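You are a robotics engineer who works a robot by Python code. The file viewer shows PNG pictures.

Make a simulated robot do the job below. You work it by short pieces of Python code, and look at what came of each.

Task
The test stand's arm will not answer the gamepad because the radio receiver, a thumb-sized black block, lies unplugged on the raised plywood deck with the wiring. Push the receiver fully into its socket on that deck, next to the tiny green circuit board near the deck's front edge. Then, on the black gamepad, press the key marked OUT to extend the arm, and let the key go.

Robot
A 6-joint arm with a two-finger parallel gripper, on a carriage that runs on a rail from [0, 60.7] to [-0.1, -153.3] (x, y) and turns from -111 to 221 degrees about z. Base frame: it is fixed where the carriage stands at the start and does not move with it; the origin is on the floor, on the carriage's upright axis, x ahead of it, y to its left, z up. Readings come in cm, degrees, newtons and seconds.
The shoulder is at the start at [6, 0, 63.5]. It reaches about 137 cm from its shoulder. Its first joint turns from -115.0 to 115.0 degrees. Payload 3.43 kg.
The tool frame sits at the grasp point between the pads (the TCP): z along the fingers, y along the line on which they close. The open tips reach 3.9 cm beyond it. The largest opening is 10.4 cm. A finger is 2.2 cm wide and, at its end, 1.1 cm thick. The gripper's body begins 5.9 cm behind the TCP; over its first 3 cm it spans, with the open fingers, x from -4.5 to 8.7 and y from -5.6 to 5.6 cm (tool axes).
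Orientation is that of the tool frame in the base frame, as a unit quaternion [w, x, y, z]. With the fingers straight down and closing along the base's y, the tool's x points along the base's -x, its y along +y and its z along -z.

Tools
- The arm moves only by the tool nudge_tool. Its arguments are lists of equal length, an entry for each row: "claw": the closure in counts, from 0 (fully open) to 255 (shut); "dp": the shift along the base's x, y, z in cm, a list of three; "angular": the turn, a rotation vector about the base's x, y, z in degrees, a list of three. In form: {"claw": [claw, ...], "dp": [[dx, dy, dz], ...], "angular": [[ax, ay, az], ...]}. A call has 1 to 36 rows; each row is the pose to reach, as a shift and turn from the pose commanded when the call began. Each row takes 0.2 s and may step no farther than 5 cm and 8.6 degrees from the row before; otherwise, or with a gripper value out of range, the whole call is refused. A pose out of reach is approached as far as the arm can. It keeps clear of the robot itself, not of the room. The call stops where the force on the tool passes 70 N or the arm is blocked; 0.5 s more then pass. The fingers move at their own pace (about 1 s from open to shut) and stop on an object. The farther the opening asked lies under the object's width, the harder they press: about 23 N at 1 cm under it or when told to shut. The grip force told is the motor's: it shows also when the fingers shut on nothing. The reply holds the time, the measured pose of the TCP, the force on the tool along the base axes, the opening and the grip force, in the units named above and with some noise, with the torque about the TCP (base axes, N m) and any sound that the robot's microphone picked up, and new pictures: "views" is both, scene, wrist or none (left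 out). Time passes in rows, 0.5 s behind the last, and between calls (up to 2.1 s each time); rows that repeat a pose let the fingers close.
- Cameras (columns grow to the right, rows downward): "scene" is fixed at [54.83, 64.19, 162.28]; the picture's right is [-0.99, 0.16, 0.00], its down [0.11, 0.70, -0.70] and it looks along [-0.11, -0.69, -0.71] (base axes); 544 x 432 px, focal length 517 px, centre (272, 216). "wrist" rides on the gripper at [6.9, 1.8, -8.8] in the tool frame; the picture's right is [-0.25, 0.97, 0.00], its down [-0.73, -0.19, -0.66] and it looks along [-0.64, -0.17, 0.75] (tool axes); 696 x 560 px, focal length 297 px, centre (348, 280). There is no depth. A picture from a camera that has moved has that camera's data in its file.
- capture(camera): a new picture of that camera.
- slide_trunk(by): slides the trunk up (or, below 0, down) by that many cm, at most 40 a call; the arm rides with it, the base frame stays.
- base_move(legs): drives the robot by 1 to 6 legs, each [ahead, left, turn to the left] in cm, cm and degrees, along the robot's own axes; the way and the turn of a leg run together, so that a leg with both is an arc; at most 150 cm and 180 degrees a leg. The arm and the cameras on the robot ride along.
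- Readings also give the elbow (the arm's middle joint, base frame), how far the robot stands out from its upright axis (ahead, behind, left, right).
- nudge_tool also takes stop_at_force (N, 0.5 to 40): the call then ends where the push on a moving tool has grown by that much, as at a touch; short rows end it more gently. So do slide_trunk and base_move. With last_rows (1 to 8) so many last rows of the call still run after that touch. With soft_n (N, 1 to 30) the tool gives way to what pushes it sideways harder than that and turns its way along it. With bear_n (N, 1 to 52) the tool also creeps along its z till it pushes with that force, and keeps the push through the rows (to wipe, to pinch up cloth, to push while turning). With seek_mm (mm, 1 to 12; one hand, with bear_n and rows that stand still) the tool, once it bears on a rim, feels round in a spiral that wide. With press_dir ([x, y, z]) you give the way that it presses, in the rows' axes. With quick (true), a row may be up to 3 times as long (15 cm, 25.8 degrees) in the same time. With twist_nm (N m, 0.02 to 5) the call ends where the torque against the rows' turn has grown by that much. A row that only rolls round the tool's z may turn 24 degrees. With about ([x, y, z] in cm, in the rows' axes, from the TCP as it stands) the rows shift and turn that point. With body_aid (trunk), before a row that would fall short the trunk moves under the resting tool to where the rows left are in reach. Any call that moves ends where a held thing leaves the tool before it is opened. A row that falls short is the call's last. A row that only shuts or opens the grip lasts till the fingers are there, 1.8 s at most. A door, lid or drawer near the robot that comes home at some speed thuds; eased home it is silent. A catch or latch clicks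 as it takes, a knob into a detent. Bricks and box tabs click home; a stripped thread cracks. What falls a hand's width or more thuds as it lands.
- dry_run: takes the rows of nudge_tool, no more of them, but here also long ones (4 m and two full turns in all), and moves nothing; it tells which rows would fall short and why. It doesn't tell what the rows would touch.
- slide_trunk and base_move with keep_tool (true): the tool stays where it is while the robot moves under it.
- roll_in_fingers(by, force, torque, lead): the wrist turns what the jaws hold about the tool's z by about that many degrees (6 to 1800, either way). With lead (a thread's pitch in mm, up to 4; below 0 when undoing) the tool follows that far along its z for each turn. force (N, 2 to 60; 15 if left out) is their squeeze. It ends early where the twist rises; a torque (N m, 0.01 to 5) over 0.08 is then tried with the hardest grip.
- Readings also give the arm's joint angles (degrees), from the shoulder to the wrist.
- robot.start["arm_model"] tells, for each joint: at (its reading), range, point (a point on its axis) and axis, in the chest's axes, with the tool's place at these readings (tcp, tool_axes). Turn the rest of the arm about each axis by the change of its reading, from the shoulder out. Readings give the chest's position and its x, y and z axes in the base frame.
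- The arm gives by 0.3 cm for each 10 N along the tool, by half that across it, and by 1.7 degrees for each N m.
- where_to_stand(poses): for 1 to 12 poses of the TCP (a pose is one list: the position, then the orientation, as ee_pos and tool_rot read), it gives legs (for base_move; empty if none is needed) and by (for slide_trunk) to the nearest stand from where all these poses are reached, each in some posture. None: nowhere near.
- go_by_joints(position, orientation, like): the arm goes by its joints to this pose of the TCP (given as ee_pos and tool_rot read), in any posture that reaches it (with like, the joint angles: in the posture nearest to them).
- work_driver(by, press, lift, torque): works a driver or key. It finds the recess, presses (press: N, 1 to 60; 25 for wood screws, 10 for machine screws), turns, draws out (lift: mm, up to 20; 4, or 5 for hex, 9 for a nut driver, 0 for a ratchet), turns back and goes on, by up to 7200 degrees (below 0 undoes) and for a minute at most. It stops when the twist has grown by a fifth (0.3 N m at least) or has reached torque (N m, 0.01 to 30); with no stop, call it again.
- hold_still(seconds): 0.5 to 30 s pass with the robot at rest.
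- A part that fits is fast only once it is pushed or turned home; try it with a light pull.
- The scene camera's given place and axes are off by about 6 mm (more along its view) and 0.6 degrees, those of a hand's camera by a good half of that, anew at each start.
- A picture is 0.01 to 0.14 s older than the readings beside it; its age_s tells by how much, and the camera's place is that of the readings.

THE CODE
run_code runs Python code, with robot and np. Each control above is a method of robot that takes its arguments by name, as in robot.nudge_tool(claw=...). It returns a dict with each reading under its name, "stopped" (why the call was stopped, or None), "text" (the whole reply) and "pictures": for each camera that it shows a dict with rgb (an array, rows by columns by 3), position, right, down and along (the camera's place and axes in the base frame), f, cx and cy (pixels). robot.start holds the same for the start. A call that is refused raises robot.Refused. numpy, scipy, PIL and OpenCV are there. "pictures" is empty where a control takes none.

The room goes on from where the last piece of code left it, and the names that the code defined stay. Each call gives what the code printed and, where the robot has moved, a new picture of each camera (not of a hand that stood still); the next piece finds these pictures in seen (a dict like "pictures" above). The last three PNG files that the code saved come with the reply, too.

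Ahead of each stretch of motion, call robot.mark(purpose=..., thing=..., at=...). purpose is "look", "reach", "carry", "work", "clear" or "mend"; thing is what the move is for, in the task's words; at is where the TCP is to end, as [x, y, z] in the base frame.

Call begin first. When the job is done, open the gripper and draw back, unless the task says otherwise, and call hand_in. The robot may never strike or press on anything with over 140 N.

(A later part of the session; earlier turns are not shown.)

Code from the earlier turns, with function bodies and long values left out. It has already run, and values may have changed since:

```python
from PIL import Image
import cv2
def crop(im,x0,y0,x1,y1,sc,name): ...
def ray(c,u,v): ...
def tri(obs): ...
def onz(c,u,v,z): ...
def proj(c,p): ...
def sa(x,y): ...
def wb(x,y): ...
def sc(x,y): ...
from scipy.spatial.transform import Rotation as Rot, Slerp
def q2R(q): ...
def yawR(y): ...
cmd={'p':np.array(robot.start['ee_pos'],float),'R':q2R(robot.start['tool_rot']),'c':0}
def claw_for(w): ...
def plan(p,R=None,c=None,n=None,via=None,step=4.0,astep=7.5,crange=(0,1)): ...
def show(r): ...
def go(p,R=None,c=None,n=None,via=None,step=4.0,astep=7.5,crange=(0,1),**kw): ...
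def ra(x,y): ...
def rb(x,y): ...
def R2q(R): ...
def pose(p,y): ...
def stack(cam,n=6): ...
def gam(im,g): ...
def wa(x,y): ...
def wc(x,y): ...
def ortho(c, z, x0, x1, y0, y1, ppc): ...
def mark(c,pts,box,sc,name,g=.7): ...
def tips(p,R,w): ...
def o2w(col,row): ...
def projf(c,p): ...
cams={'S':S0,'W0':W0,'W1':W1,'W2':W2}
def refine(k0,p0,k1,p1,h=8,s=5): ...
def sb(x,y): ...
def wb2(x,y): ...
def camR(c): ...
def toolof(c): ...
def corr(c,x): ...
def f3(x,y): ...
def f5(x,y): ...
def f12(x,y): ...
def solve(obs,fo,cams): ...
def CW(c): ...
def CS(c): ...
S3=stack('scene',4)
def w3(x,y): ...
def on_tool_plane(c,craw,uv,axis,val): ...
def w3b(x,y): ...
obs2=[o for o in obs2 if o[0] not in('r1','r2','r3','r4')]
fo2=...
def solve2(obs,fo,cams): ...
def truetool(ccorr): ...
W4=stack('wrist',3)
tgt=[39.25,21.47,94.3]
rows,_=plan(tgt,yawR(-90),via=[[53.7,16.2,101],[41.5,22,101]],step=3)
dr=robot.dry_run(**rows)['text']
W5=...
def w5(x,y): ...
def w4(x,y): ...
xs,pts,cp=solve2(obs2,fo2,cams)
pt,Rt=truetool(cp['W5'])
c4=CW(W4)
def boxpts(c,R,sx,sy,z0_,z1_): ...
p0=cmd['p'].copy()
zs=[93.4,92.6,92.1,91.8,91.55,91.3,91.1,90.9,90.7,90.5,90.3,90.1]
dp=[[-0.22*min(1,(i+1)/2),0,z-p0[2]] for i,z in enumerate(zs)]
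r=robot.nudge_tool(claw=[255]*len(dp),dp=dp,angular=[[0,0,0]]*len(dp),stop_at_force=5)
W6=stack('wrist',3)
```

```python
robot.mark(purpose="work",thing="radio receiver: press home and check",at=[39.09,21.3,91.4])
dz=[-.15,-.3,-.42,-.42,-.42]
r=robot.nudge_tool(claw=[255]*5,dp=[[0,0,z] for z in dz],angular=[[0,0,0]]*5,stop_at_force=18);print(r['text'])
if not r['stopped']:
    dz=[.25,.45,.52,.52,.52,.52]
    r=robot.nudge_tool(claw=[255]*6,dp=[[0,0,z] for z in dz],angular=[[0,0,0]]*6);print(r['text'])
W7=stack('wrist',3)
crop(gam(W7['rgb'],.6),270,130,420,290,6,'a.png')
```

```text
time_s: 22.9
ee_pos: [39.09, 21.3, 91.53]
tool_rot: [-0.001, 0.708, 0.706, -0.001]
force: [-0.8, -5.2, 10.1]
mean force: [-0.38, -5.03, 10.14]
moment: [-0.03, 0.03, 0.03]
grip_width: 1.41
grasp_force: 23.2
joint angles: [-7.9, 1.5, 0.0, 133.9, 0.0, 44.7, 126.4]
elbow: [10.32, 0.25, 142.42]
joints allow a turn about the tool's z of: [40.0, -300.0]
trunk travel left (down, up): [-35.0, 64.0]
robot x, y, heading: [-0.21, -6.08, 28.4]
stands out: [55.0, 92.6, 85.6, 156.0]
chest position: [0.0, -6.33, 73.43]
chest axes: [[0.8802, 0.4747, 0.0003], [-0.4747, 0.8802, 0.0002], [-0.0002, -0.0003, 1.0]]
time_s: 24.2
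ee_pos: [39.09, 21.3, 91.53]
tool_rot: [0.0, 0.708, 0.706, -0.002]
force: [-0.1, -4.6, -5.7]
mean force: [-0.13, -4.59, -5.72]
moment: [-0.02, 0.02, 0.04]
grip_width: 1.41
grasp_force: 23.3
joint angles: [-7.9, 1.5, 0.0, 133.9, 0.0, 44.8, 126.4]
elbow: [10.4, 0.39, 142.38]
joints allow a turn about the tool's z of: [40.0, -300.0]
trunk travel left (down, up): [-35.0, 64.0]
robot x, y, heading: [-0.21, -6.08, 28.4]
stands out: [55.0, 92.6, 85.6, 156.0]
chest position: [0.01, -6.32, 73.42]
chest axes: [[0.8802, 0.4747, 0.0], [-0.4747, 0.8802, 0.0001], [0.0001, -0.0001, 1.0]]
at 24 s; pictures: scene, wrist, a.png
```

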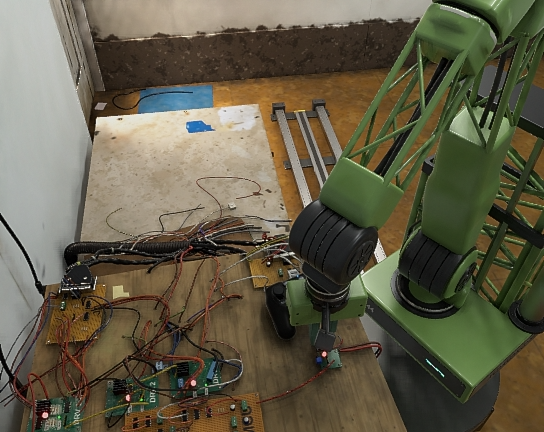

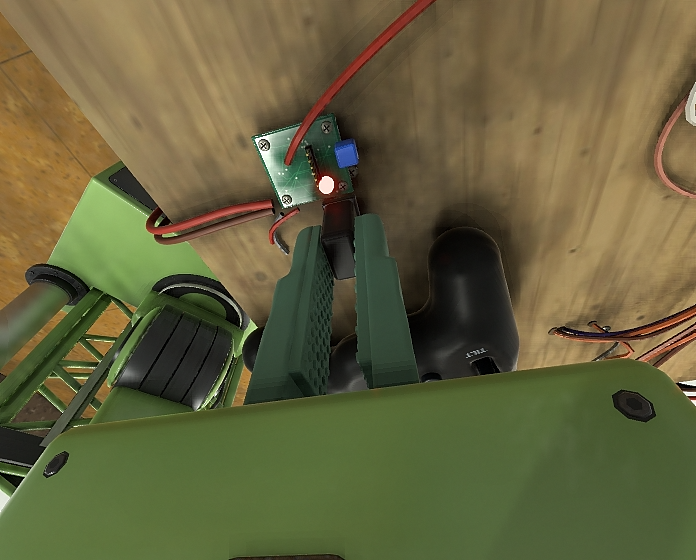

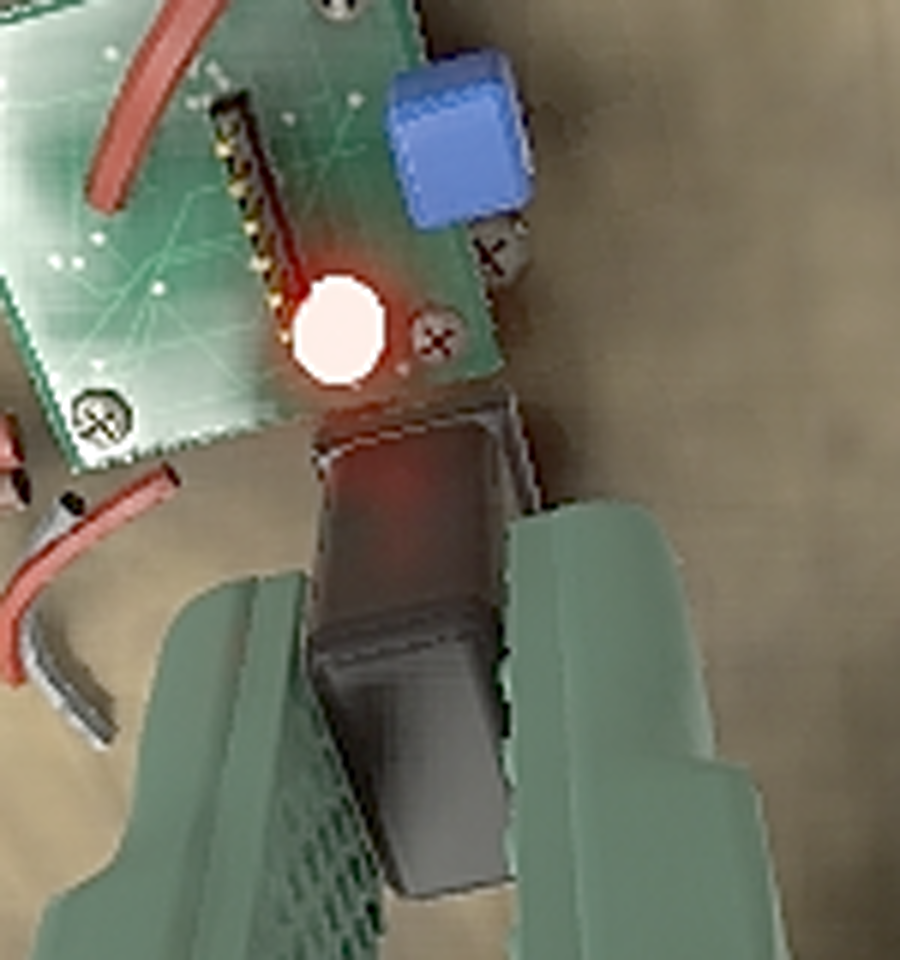

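```python
cmd['p']=np.array([39.03,21.47,91.8]);cmd['R']=yawR(-90)
co=claw_for(2.6)
tgt=[38.05,9.1,97.8]
save=dict(cmd)
cmd['p']=cmd['p']+[0,0,3.0];cmd['c']=co
rows2,_=plan(tgt,yawR(-70),255,via=[[39.03,21.47,99.5],[38.3,13,99]],step=3,crange=(.2,.9))
cmd.update(save)
rows=dict(claw=[co,co,co,co,co]+rows2['claw'],dp=[[0,0,-.1],[0,0,-.1],[0,0,.2],[0,0,1.4],[0,0,3.0]]+[[a,b,c+3.0] for a,b,c in rows2['dp']],angular=[[0,0,0]]*5+rows2['angular'])
dr=robot.dry_run(**rows)['text'];print(dr)
if 'every row' in dr:
    robot.mark(purpose="clear",thing="radio receiver",at=[39.03,21.47,91.7])
    r=robot.nudge_tool(claw=[co],dp=[[0,0,0]],angular=[[0,0,0]]);print(r['grip_width'],r['force'])
    if r['grip_width']>2.2:
        robot.mark(purpose="reach",thing="key marked OUT on the gamepad",at=tgt)
        rows={k:v[2:] for k,v in rows.items()};rows['dp'][0]=[0,0,.5]
        r=robot.nudge_tool(**rows);print(r['text'])
        cmd.update(p=np.array(tgt),R=yawR(-70),c=255)
        W8=stack('wrist',4)
        crop(gam(W8['rgb'],.65)[::-1,::-1],696-500,560-300,696-220,560-60,4,'a.png')
```

```text
every row is in reach
2.59 [0.3, -1.6, -0.3]
time_s: 27.8
ee_pos: [38.1, 9.0, 97.49]
tool_rot: [0.001, 0.575, 0.818, -0.001]
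force: [-0.3, -0.2, -0.1]
moment: [0.01, -0.02, 0.0]
grip_width: 0.0
grasp_force: 22.6
joint angles: [7.3, -7.7, 0.0, 133.9, -0.1, 53.7, 91.3]
elbow: [1.01, -5.31, 142.56]
joints allow a turn about the tool's z of: [80.0, -260.0]
trunk travel left (down, up): [-35.0, 64.0]
robot x, y, heading: [-0.21, -6.08, 28.4]
stands out: [54.6, 92.6, 85.6, 156.0]
chest position: [0.01, -6.31, 73.42]
chest axes: [[0.8801, 0.4747, 0.0], [-0.4747, 0.8801, 0.0], [0.0, 0.0, 1.0]]
at 28 s; pictures: scene, wrist, a.png
```

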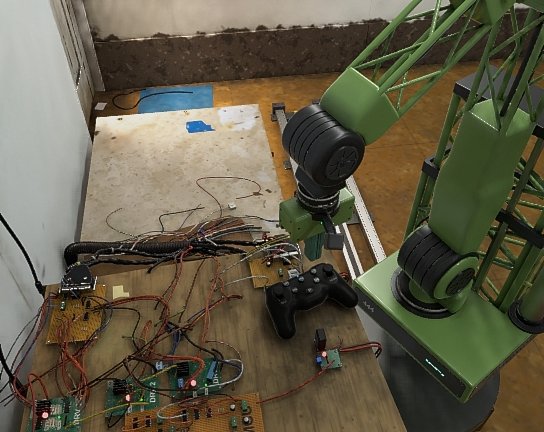

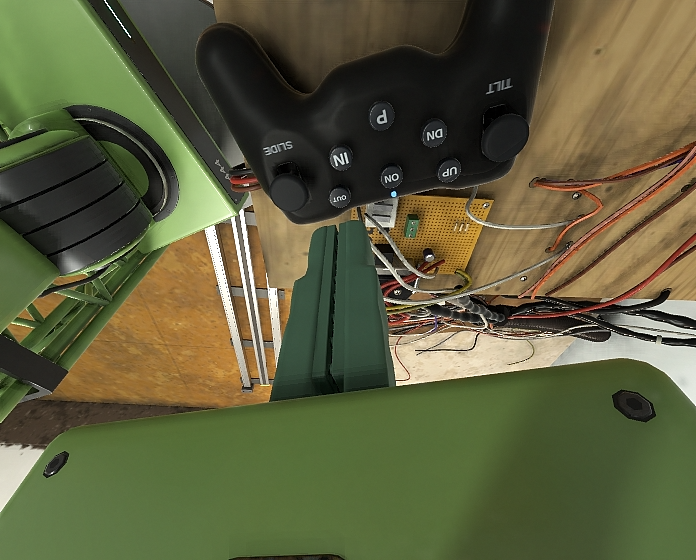

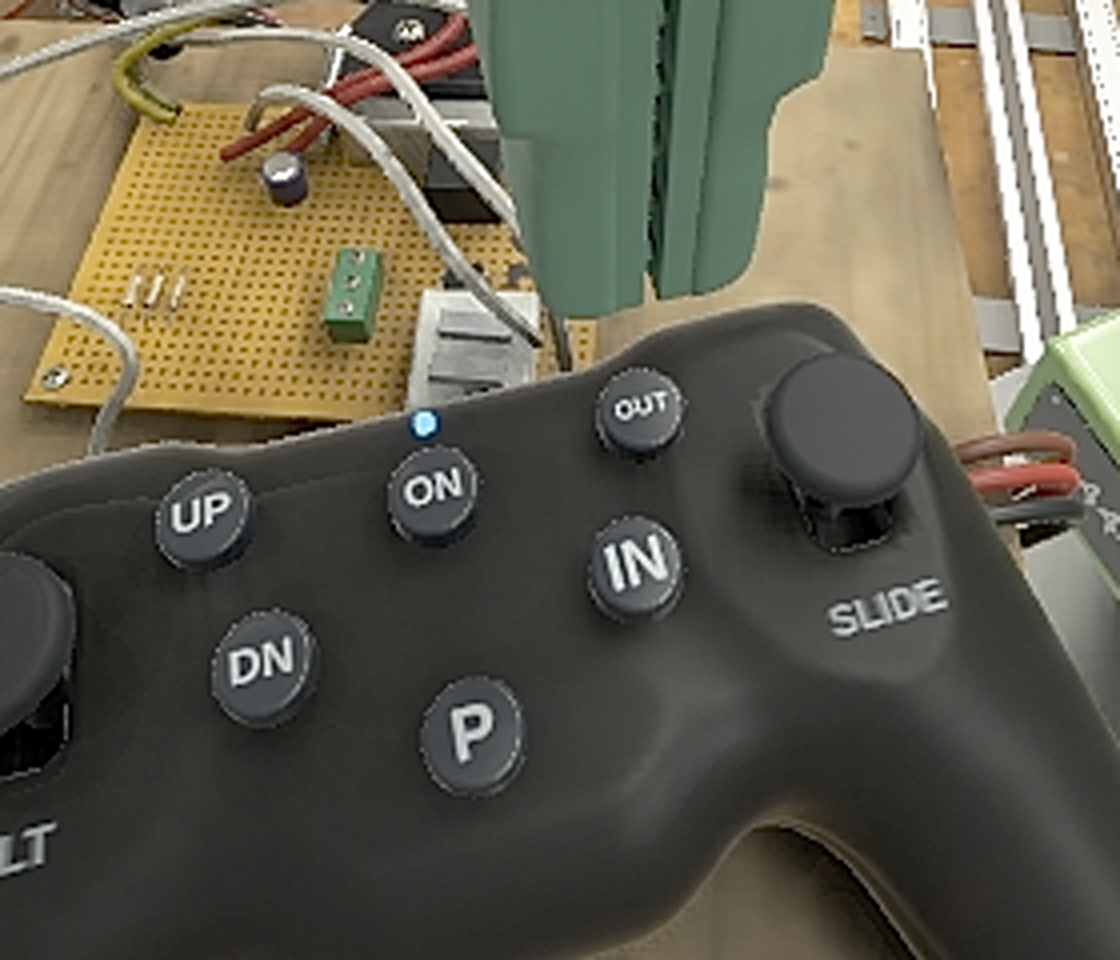

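```python
def w8(x,y): return (695-(196+x/4-.375),559-(260+y/4-.375))
cams['W8']=W8
for nn,dd,o in obs2:
    for n,p in [('kOUT',(641,406)),('kIN',(637,562)),('kRL',(433,488)),('kUP',(201,514)),('kDN',(262,663)),('kP',(473,733)),('blue',(425,424)),('j2screw',(55,377))]:
        if nn==n:o['W8']=w8(*p)
obs2.append(('stickR',0,{'W8':w8(845,420),'S':sb(680,130),'W2':wb2(335,835)}))
xs,pts,cp=solve2(obs2,fo2,cams)
pt,Rt=truetool(cp['W8']);print('true tool',pt,'cmd',cmd['p'])
for k in ['kOUT','kIN','kRL','kUP','stickR','blue']:print(k,pts[k],'tool frame',(Rt.T@(pts[k]-pt)).round(2))
zk=pts['kOUT'][2]
print('key dia',np.linalg.norm(onz(cp['W8'],*w8(597,412),zk)-onz(cp['W8'],*w8(685,405),zk)),'stick dia',np.linalg.norm(onz(cp['W8'],*w8(765,425),pts['stickR'][2])-onz(cp['W8'],*w8(923,420),pts['stickR'][2])))
c8=CW(W8)
print('tips',[on_tool_plane(c8,W8,w8(*p),0,1.05) for p in [(650,298),(548,315),(745,280)]])
```

```text
params [ 0.79  0.37 -0.24  0.49  0.01 -0.16  0.02 -0.01  0.09  0.54  0.4  -0.55
 87.24  2.79  2.49  1.05] 
sd [0.32 0.38 0.23 0.25 0.22 0.15 0.07 0.06 0.07 0.21 0.23 0.14 0.13 0.08
 0.09 0.02] rms 0.4512840925931955
[[-0.   -0.01 -0.    0.14 -0.02 -0.01]
 [ 0.   -0.02 -0.01  0.15  0.02  0.03]
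 [ 0.03  0.05 -0.01 -0.15  0.12 -0.06]
 [ 0.04 -0.06 -0.03  0.04  0.08 -0.01]
 [-0.02 -0.02 -0.    0.05 -0.05 -0.02]
 [ 0.01 -0.06 -0.01  0.09  0.04  0.02]]
true tool [38.10194455  9.10961342 97.58003459] cmd [38.05  9.1  97.8 ]
kOUT [37.81  9.4  91.68] tool frame [ 0.38 -0.17  5.9 ]
kIN [37.69 11.36 91.64] tool frame [2.26 0.38 5.94]
kRL [40.28 10.75 91.7 ] tool frame [0.81 2.61 5.88]
kUP [43.03 11.37 91.73] tool frame [0.47 5.41 5.85]
stickR [35.32  9.72 92.53] tool frame [ 1.52 -2.41  5.05]
blue [40.65  9.74 91.27] tool frame [-0.26  2.62  6.31]
key dia 1.1493476410555639 stick dia 1.927615106809452
tips [array([1.05, 0.  , 1.91]), array([1.05, 1.05, 1.8 ]), array([ 1.05, -1.01,  1.97])]
at 28 s; pictures: none, as the robot has not moved
```

```python
sh=Rt@np.array([-.1,.2,0]);p0=cmd['p'].copy()
zs=[96.6,95.4,94.6,94.2,94.0,93.88,93.76,93.64,93.52,93.40,93.28,93.16]
dp=[[sh[0]*min(1,(i+1)/2),sh[1]*min(1,(i+1)/2),z-p0[2]] for i,z in enumerate(zs)]
robot.mark(purpose="work",thing="key marked OUT on the gamepad",at=[38.27,9.07,93.5])
r=robot.nudge_tool(claw=[255]*len(dp),dp=dp,angular=[[0,0,0]]*len(dp),stop_at_force=4.5,views='both');print(r['text'])
cmd['p']=np.array(r['ee_pos']) if r['stopped'] else p0+dp[-1]
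W9=r['pictures']['wrist'];S9=r['pictures']['scene']
crop(gam(W9['rgb'],.65)[::-1,::-1],696-480,560-300,696-240,560-120,4.5,'a.png')
```

```text
time_s: 30.9
ee_pos: [38.25, 9.02, 93.7]
tool_rot: [0.001, 0.575, 0.818, -0.001]
force: [0.3, -0.4, 2.4]
moment: [0.01, 0.01, -0.02]
grip_width: 0.0
grasp_force: 17.3
joint angles: [7.5, -5.3, 0.0, 137.6, -0.2, 47.8, 91.3]
elbow: [3.62, -4.26, 142.81]
joints allow a turn about the tool's z of: [80.0, -260.0]
trunk travel left (down, up): [-35.0, 64.0]
robot x, y, heading: [-0.21, -6.08, 28.4]
stands out: [54.6, 92.6, 85.6, 156.0]
chest position: [0.01, -6.31, 73.42]
chest axes: [[0.8801, 0.4747, 0.0], [-0.4747, 0.8801, 0.0], [0.0, 0.0, 1.0]]
heard: click
stopped in row 9: the force on the tool changed by as much as was asked; the commanded pose now lies on the row's line, as far along as the tool got
at 32 s; pictures: scene, wrist, a.png
```

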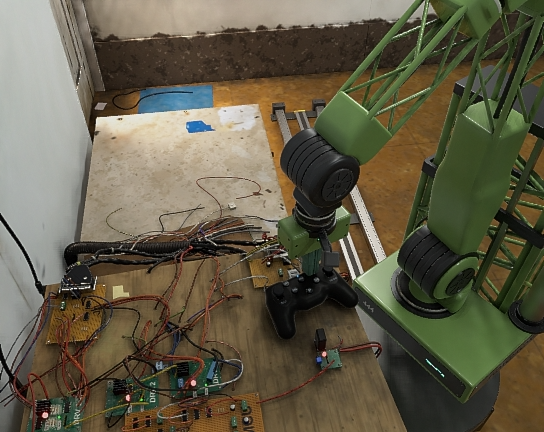

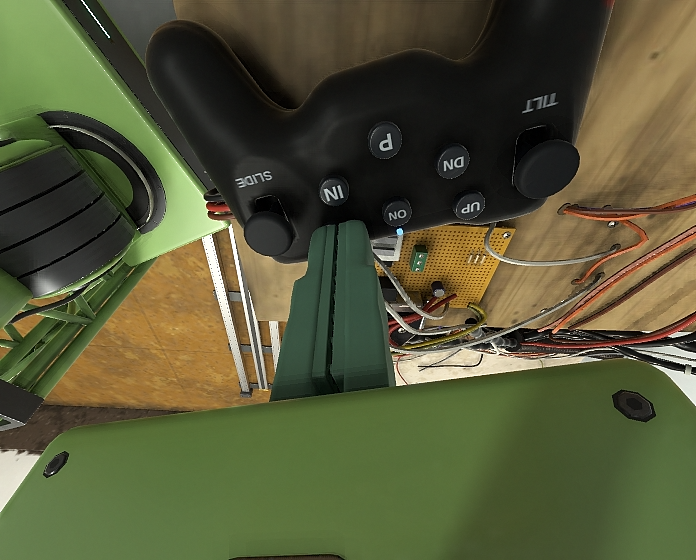

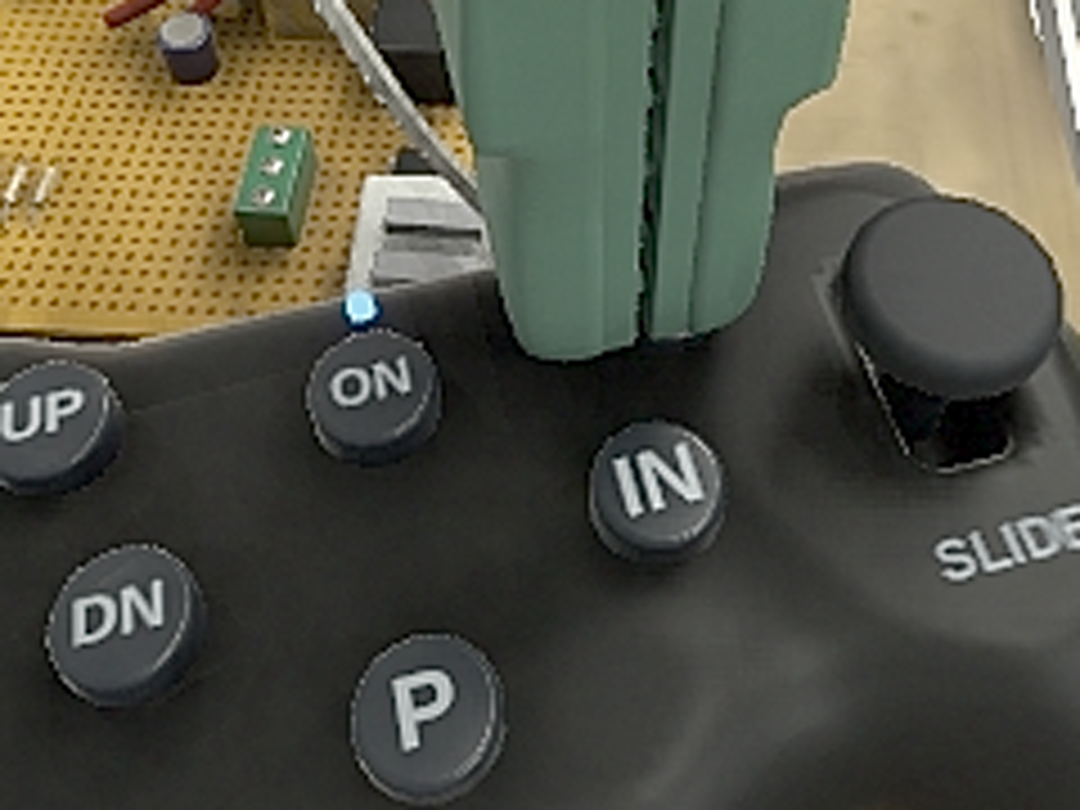

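```python
Sn=stack('scene',4)
d=np.abs(Sn['rgb'].astype(float)-S3['rgb']).max(2)
Image.fromarray(cv2.resize(np.clip(d*4,0,255).astype(np.uint8),None,fx=2,fy=2)).save('a.png')
im=np.vstack([S3['rgb'][330:432,0:360],Sn['rgb'][330:432,0:360]])
Image.fromarray(cv2.resize(im,None,fx=3.5,fy=3.5,interpolation=cv2.INTER_CUBIC)).save('b.png')
c9=CW(W9)
def w9(x,y): return (695-(216+x/4.5-.39),559-(260+y/4.5-.39))
for k,p in [('kIN',(658,482)),('kRL',(372,383)),('kP',(425,708)),('kDN',(120,615))]: print(k,pts[k],onz(c9,*w9(*p),pts[k][2]))
```

```text
kIN [37.69 11.36 91.64] [37.63 11.12 91.64]
kRL [40.28 10.75 91.7 ] [40.21 10.48 91.7 ]
kP [39.32 13.37 91.69] [39.25 13.11 91.69]
kDN [41.81 12.92 91.72] [41.75 12.68 91.72]
at 35 s; pictures: a.png, b.png
```

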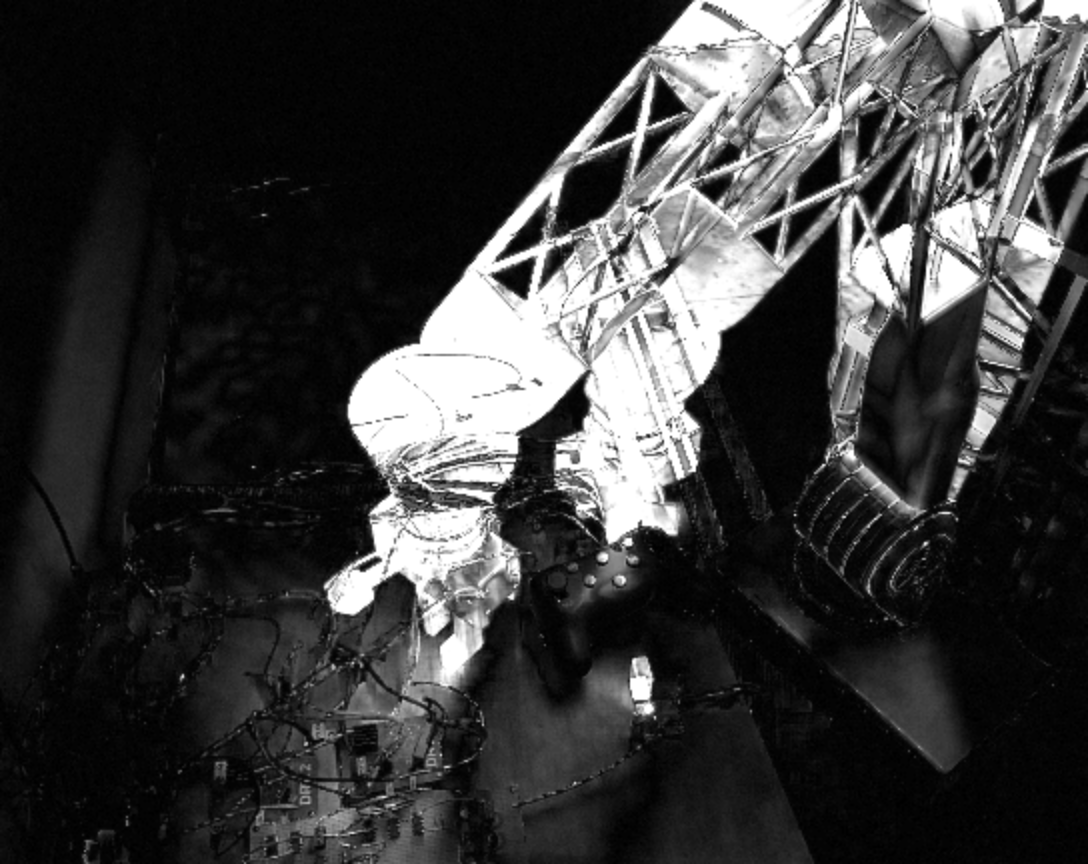

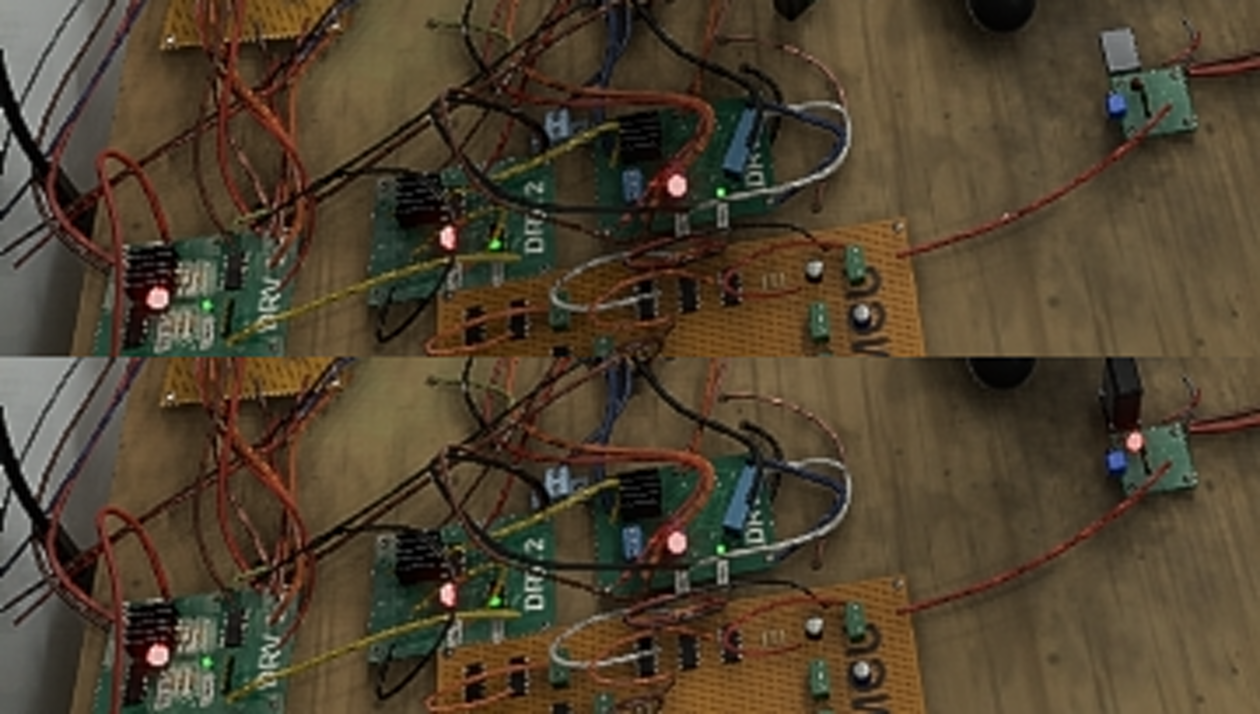

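```python
for i in range(3):
    c=robot.capture(camera='wrist');print(c['text'])
crop(gam(c['pictures']['wrist']['rgb'],.65)[::-1,::-1],696-400,560-260,696-280,560-170,9,'a.png')
```

```text
taken
taken
taken
at 38 s; pictures: a.png
```

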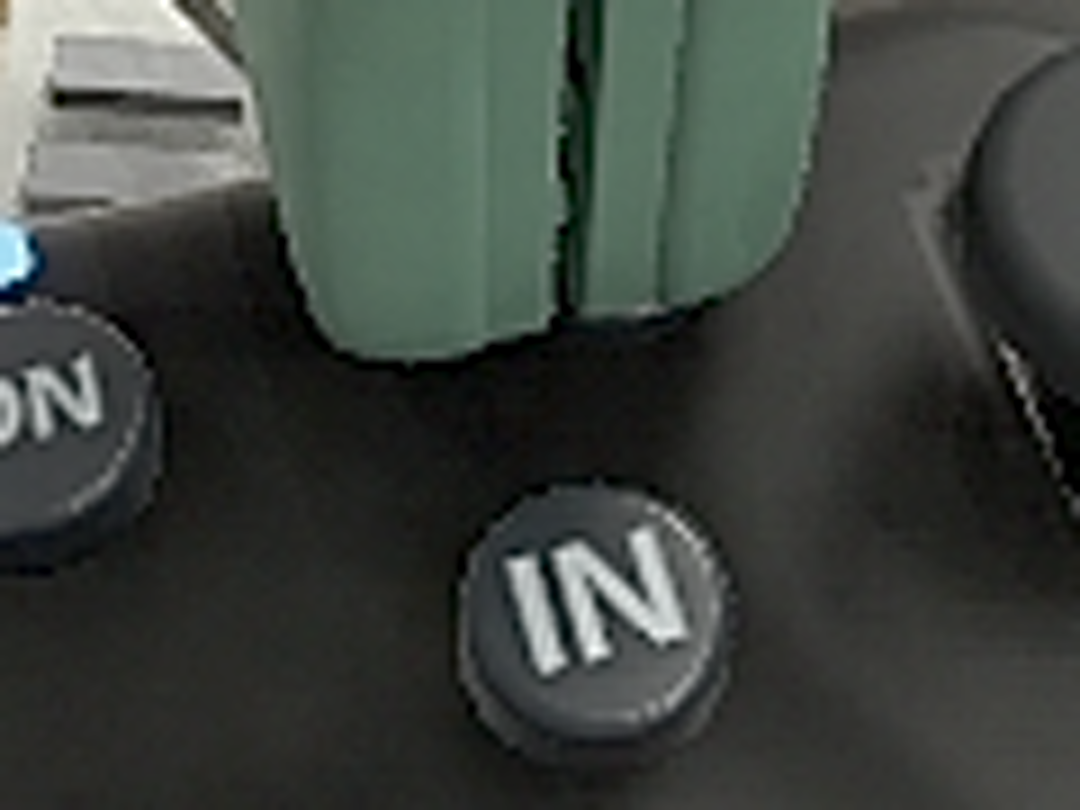

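```python
r=robot.hold_still(seconds=0.5);print(r['text'])
```

```text
time_s: 40.6
ee_pos: [38.25, 9.02, 93.7]
tool_rot: [0.001, 0.575, 0.818, -0.001]
force: [0.2, 0.3, 1.9]
mean force: [0.04, 0.07, 1.45]
moment: [0.02, 0.01, 0.0]
grip_width: 0.0
grasp_force: 17.4
joint angles: [7.5, -5.3, 0.0, 137.6, -0.2, 47.8, 91.3]
elbow: [3.62, -4.26, 142.81]
trunk travel left (down, up): [-35.0, 64.0]
robot x, y, heading: [-0.21, -6.08, 28.4]
stands out: [54.6, 92.6, 85.6, 156.0]
chest position: [0.01, -6.31, 73.42]
chest axes: [[0.8801, 0.4747, 0.0], [-0.4747, 0.8801, 0.0], [0.0, 0.0, 1.0]]
at 41 s; pictures: scene, wrist
```

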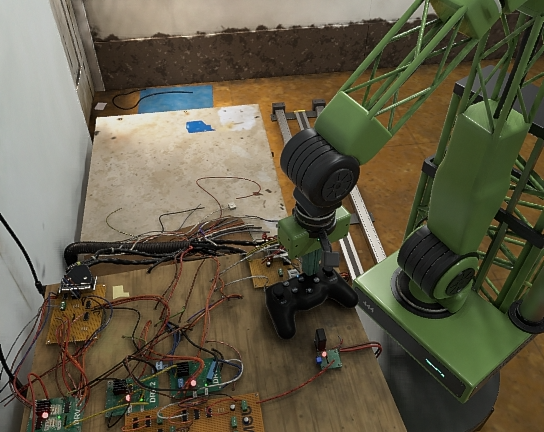

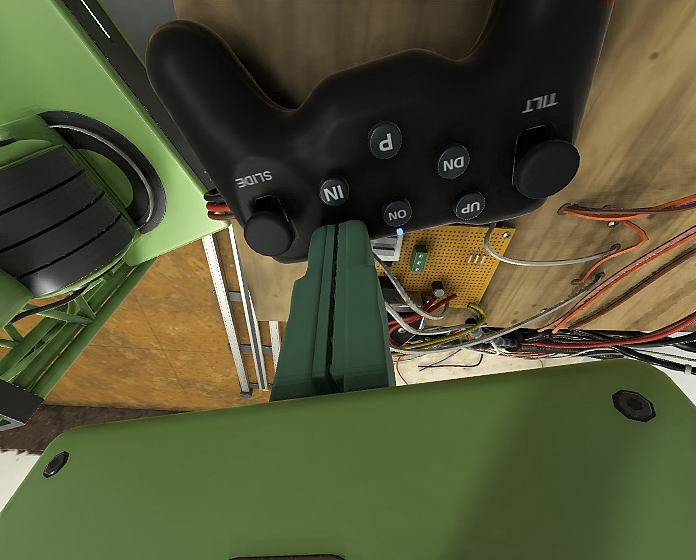

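```python
cmd['p']=np.array([38.25,9.05,93.8])
tgt=[44,14,107]
kw=dict(via=[[38.25,9.05,98],[38.5,9.3,104]],step=3,crange=(.35,1))
rows,_=plan(tgt,None,0,**kw);dr=robot.dry_run(**rows)['text'];print(dr,rows)
if 'every row' in dr:
    robot.mark(purpose="clear",thing="key marked OUT on the gamepad",at=tgt)
    r=go(tgt,None,0,**kw)
    Wf=stack('wrist',3);Sf=stack('scene',3)
    crop(gam(Sf['rgb'],.7),250,245,390,385,7,'a.png')
    crop(gam(Wf['rgb'],.7)[::-1,::-1],696-440,560-260,696-160,560-0,3.6,'b.png')
```

```text
would fall short: row 4, 5 (row 4: the arm would meet the robot's body; short by 1.3 cm and 0.0 degrees; another posture of the arm reaches the last pose; with body_aid the robot looks for a place from which the rows are in reach) {'claw': [255, 255, 255, 196, 135, 74, 25, 0], 'dp': [[0.004, 0.004, 0.807], [0.059, 0.054, 2.521], [0.292, 0.259, 4.774], [0.812, 0.713, 7.05], [1.736, 1.51, 9.238], [3.177, 2.748, 11.228], [4.779, 4.12, 12.604], [5.75, 4.95, 13.2]], 'angular': [[0.0, 0.0, 0.0], [0.0, 0.0, 0.0], [0.0, 0.0, 0.0], [0.0, 0.0, 0.0], [0.0, 0.0, 0.0], [0.0, 0.0, 0.0], [0.0, 0.0, 0.0], [0.0, 0.0, 0.0]]}
at 43 s; pictures: scene, wrist
```

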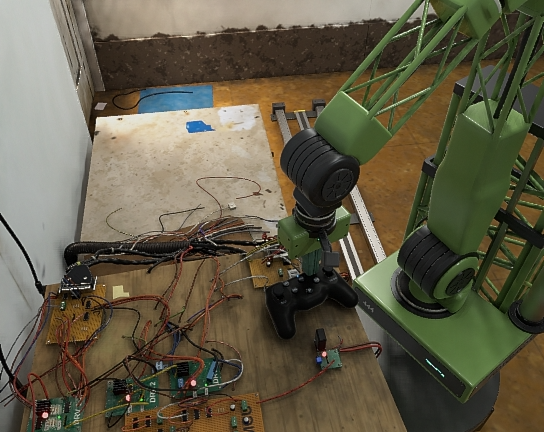

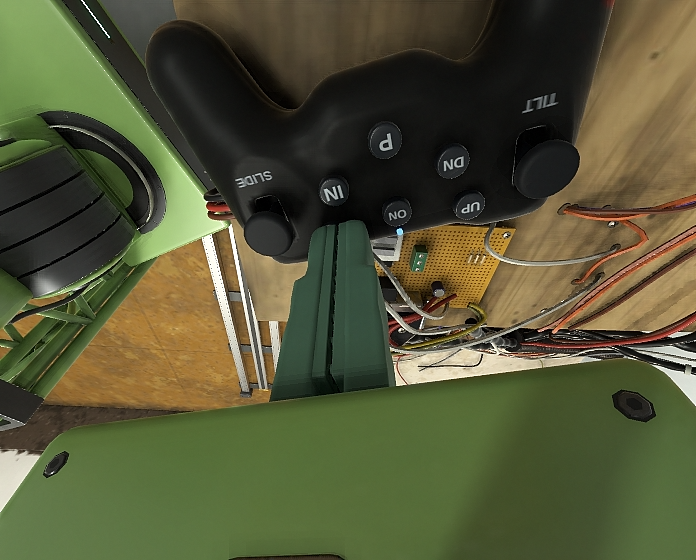

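```python
for tgt,via in [([47,16,107],[[38.25,9.05,98.5],[42,12,102]]),([49,17,106],[[38.25,9.05,98],[44,13,101]])]:
    kw=dict(via=via,step=3,crange=(.4,1))
    rows,_=plan(tgt,None,0,**kw);dr=robot.dry_run(**rows)['text'];print(dr,rows['dp'][:4])
    if 'every row' in dr: break
if 'every row' in dr:
    robot.mark(purpose="clear",thing="key marked OUT on the gamepad",at=tgt)
    r=go(tgt,None,0,**kw)
    Wf=stack('wrist',3);Sf=stack('scene',3)
    crop(gam(Sf['rgb'],.7),250,245,390,385,7,'a.png')
    crop(gam(Wf['rgb'],.7)[::-1,::-1],696-440,560-260,696-160,560-0,3.6,'b.png')
```

```text
every row is in reach [[0.032, 0.026, 0.752], [0.285, 0.225, 2.203], [0.929, 0.732, 3.945], [1.902, 1.501, 5.642]]
time_s: 46.7
ee_pos: [47.2, 16.05, 107.06]
tool_rot: [0.002, 0.573, 0.82, -0.002]
force: [0.3, -0.6, -0.2]
moment: [0.03, 0.02, -0.01]
grip_width: 10.37
grasp_force: 0.0
joint angles: [3.1, -2.0, 0.0, 115.6, -0.4, 66.4, 95.3]
elbow: [7.22, -2.66, 142.86]
joints allow a turn about the tool's z of: [70.0, -260.0]
trunk travel left (down, up): [-35.0, 64.0]
robot x, y, heading: [-0.21, -6.08, 28.4]
stands out: [58.9, 92.6, 85.6, 156.0]
chest position: [0.01, -6.32, 73.42]
chest axes: [[0.8802, 0.4747, -0.0001], [-0.4747, 0.8802, 0.0], [0.0001, 0.0, 1.0]]
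at 47 s; pictures: scene, wrist, a.png, b.png
```

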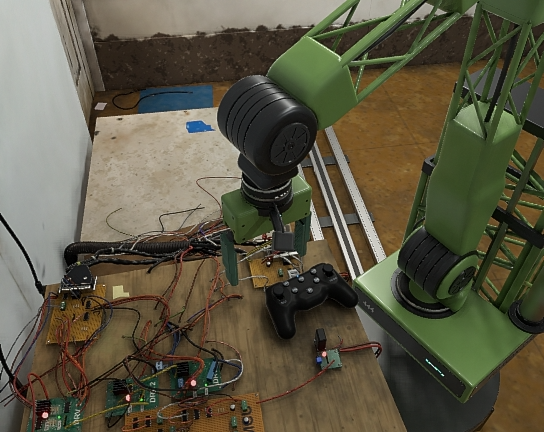

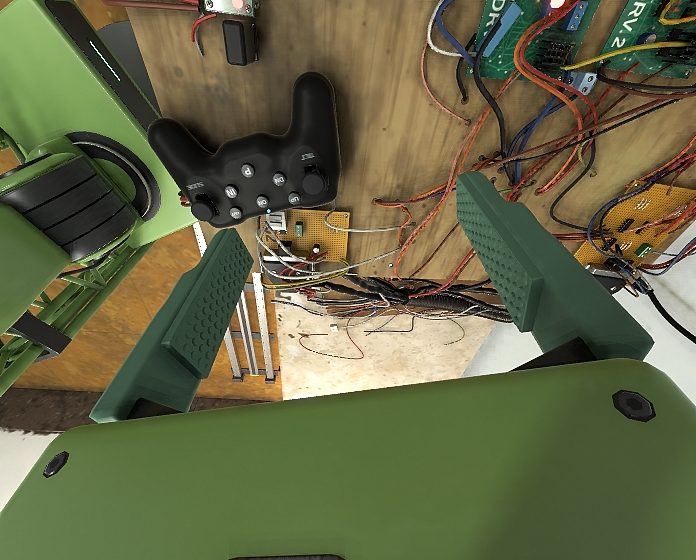

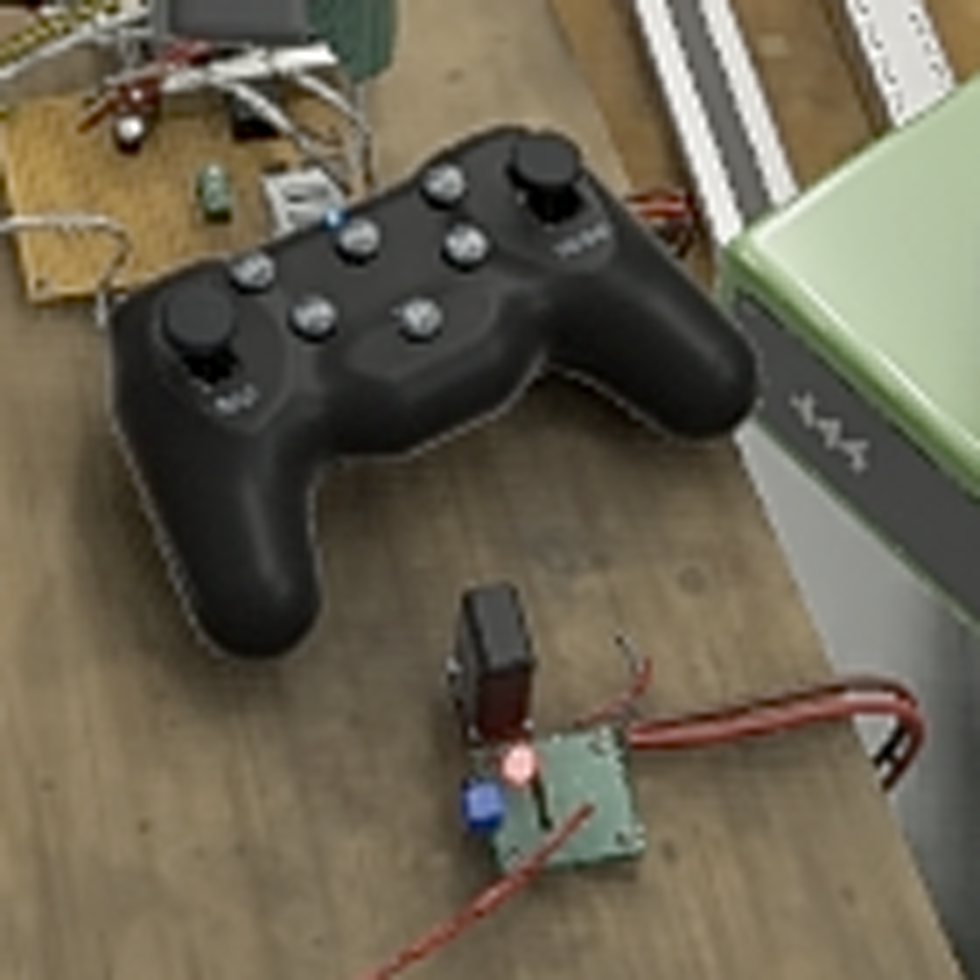

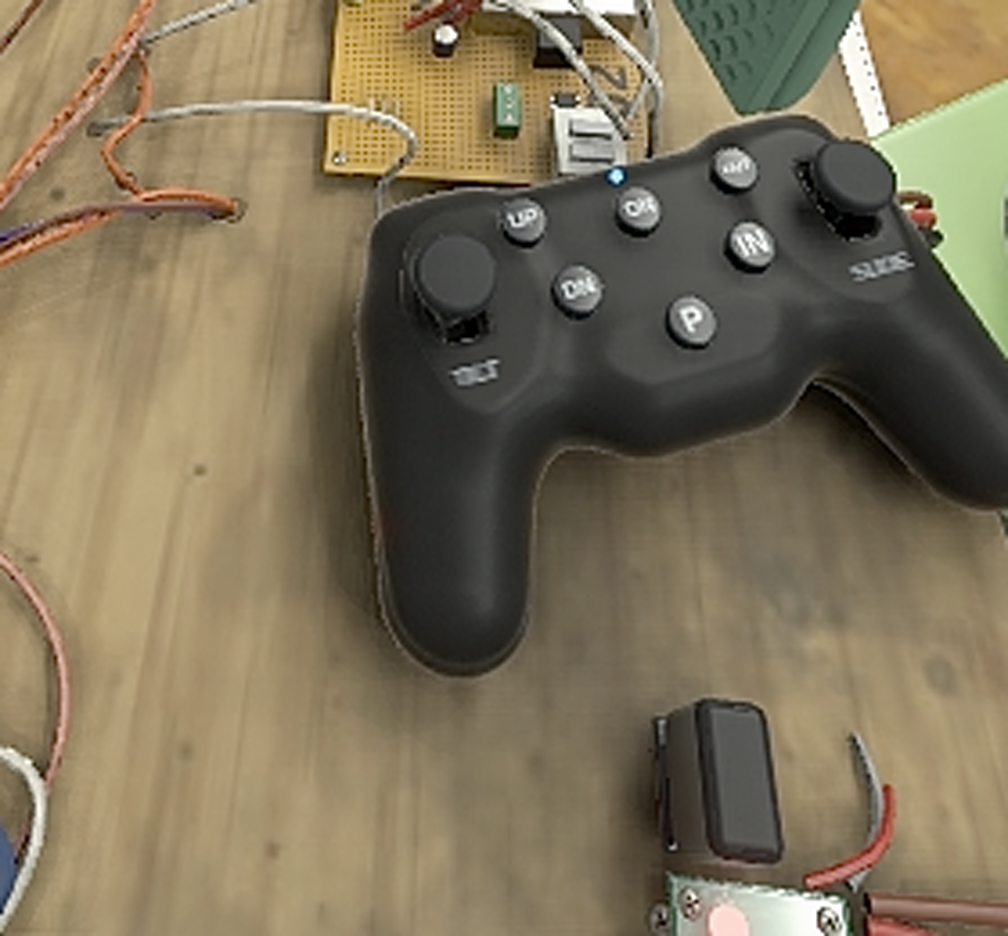

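Request:
hand_in()

```text
Handed in.
```

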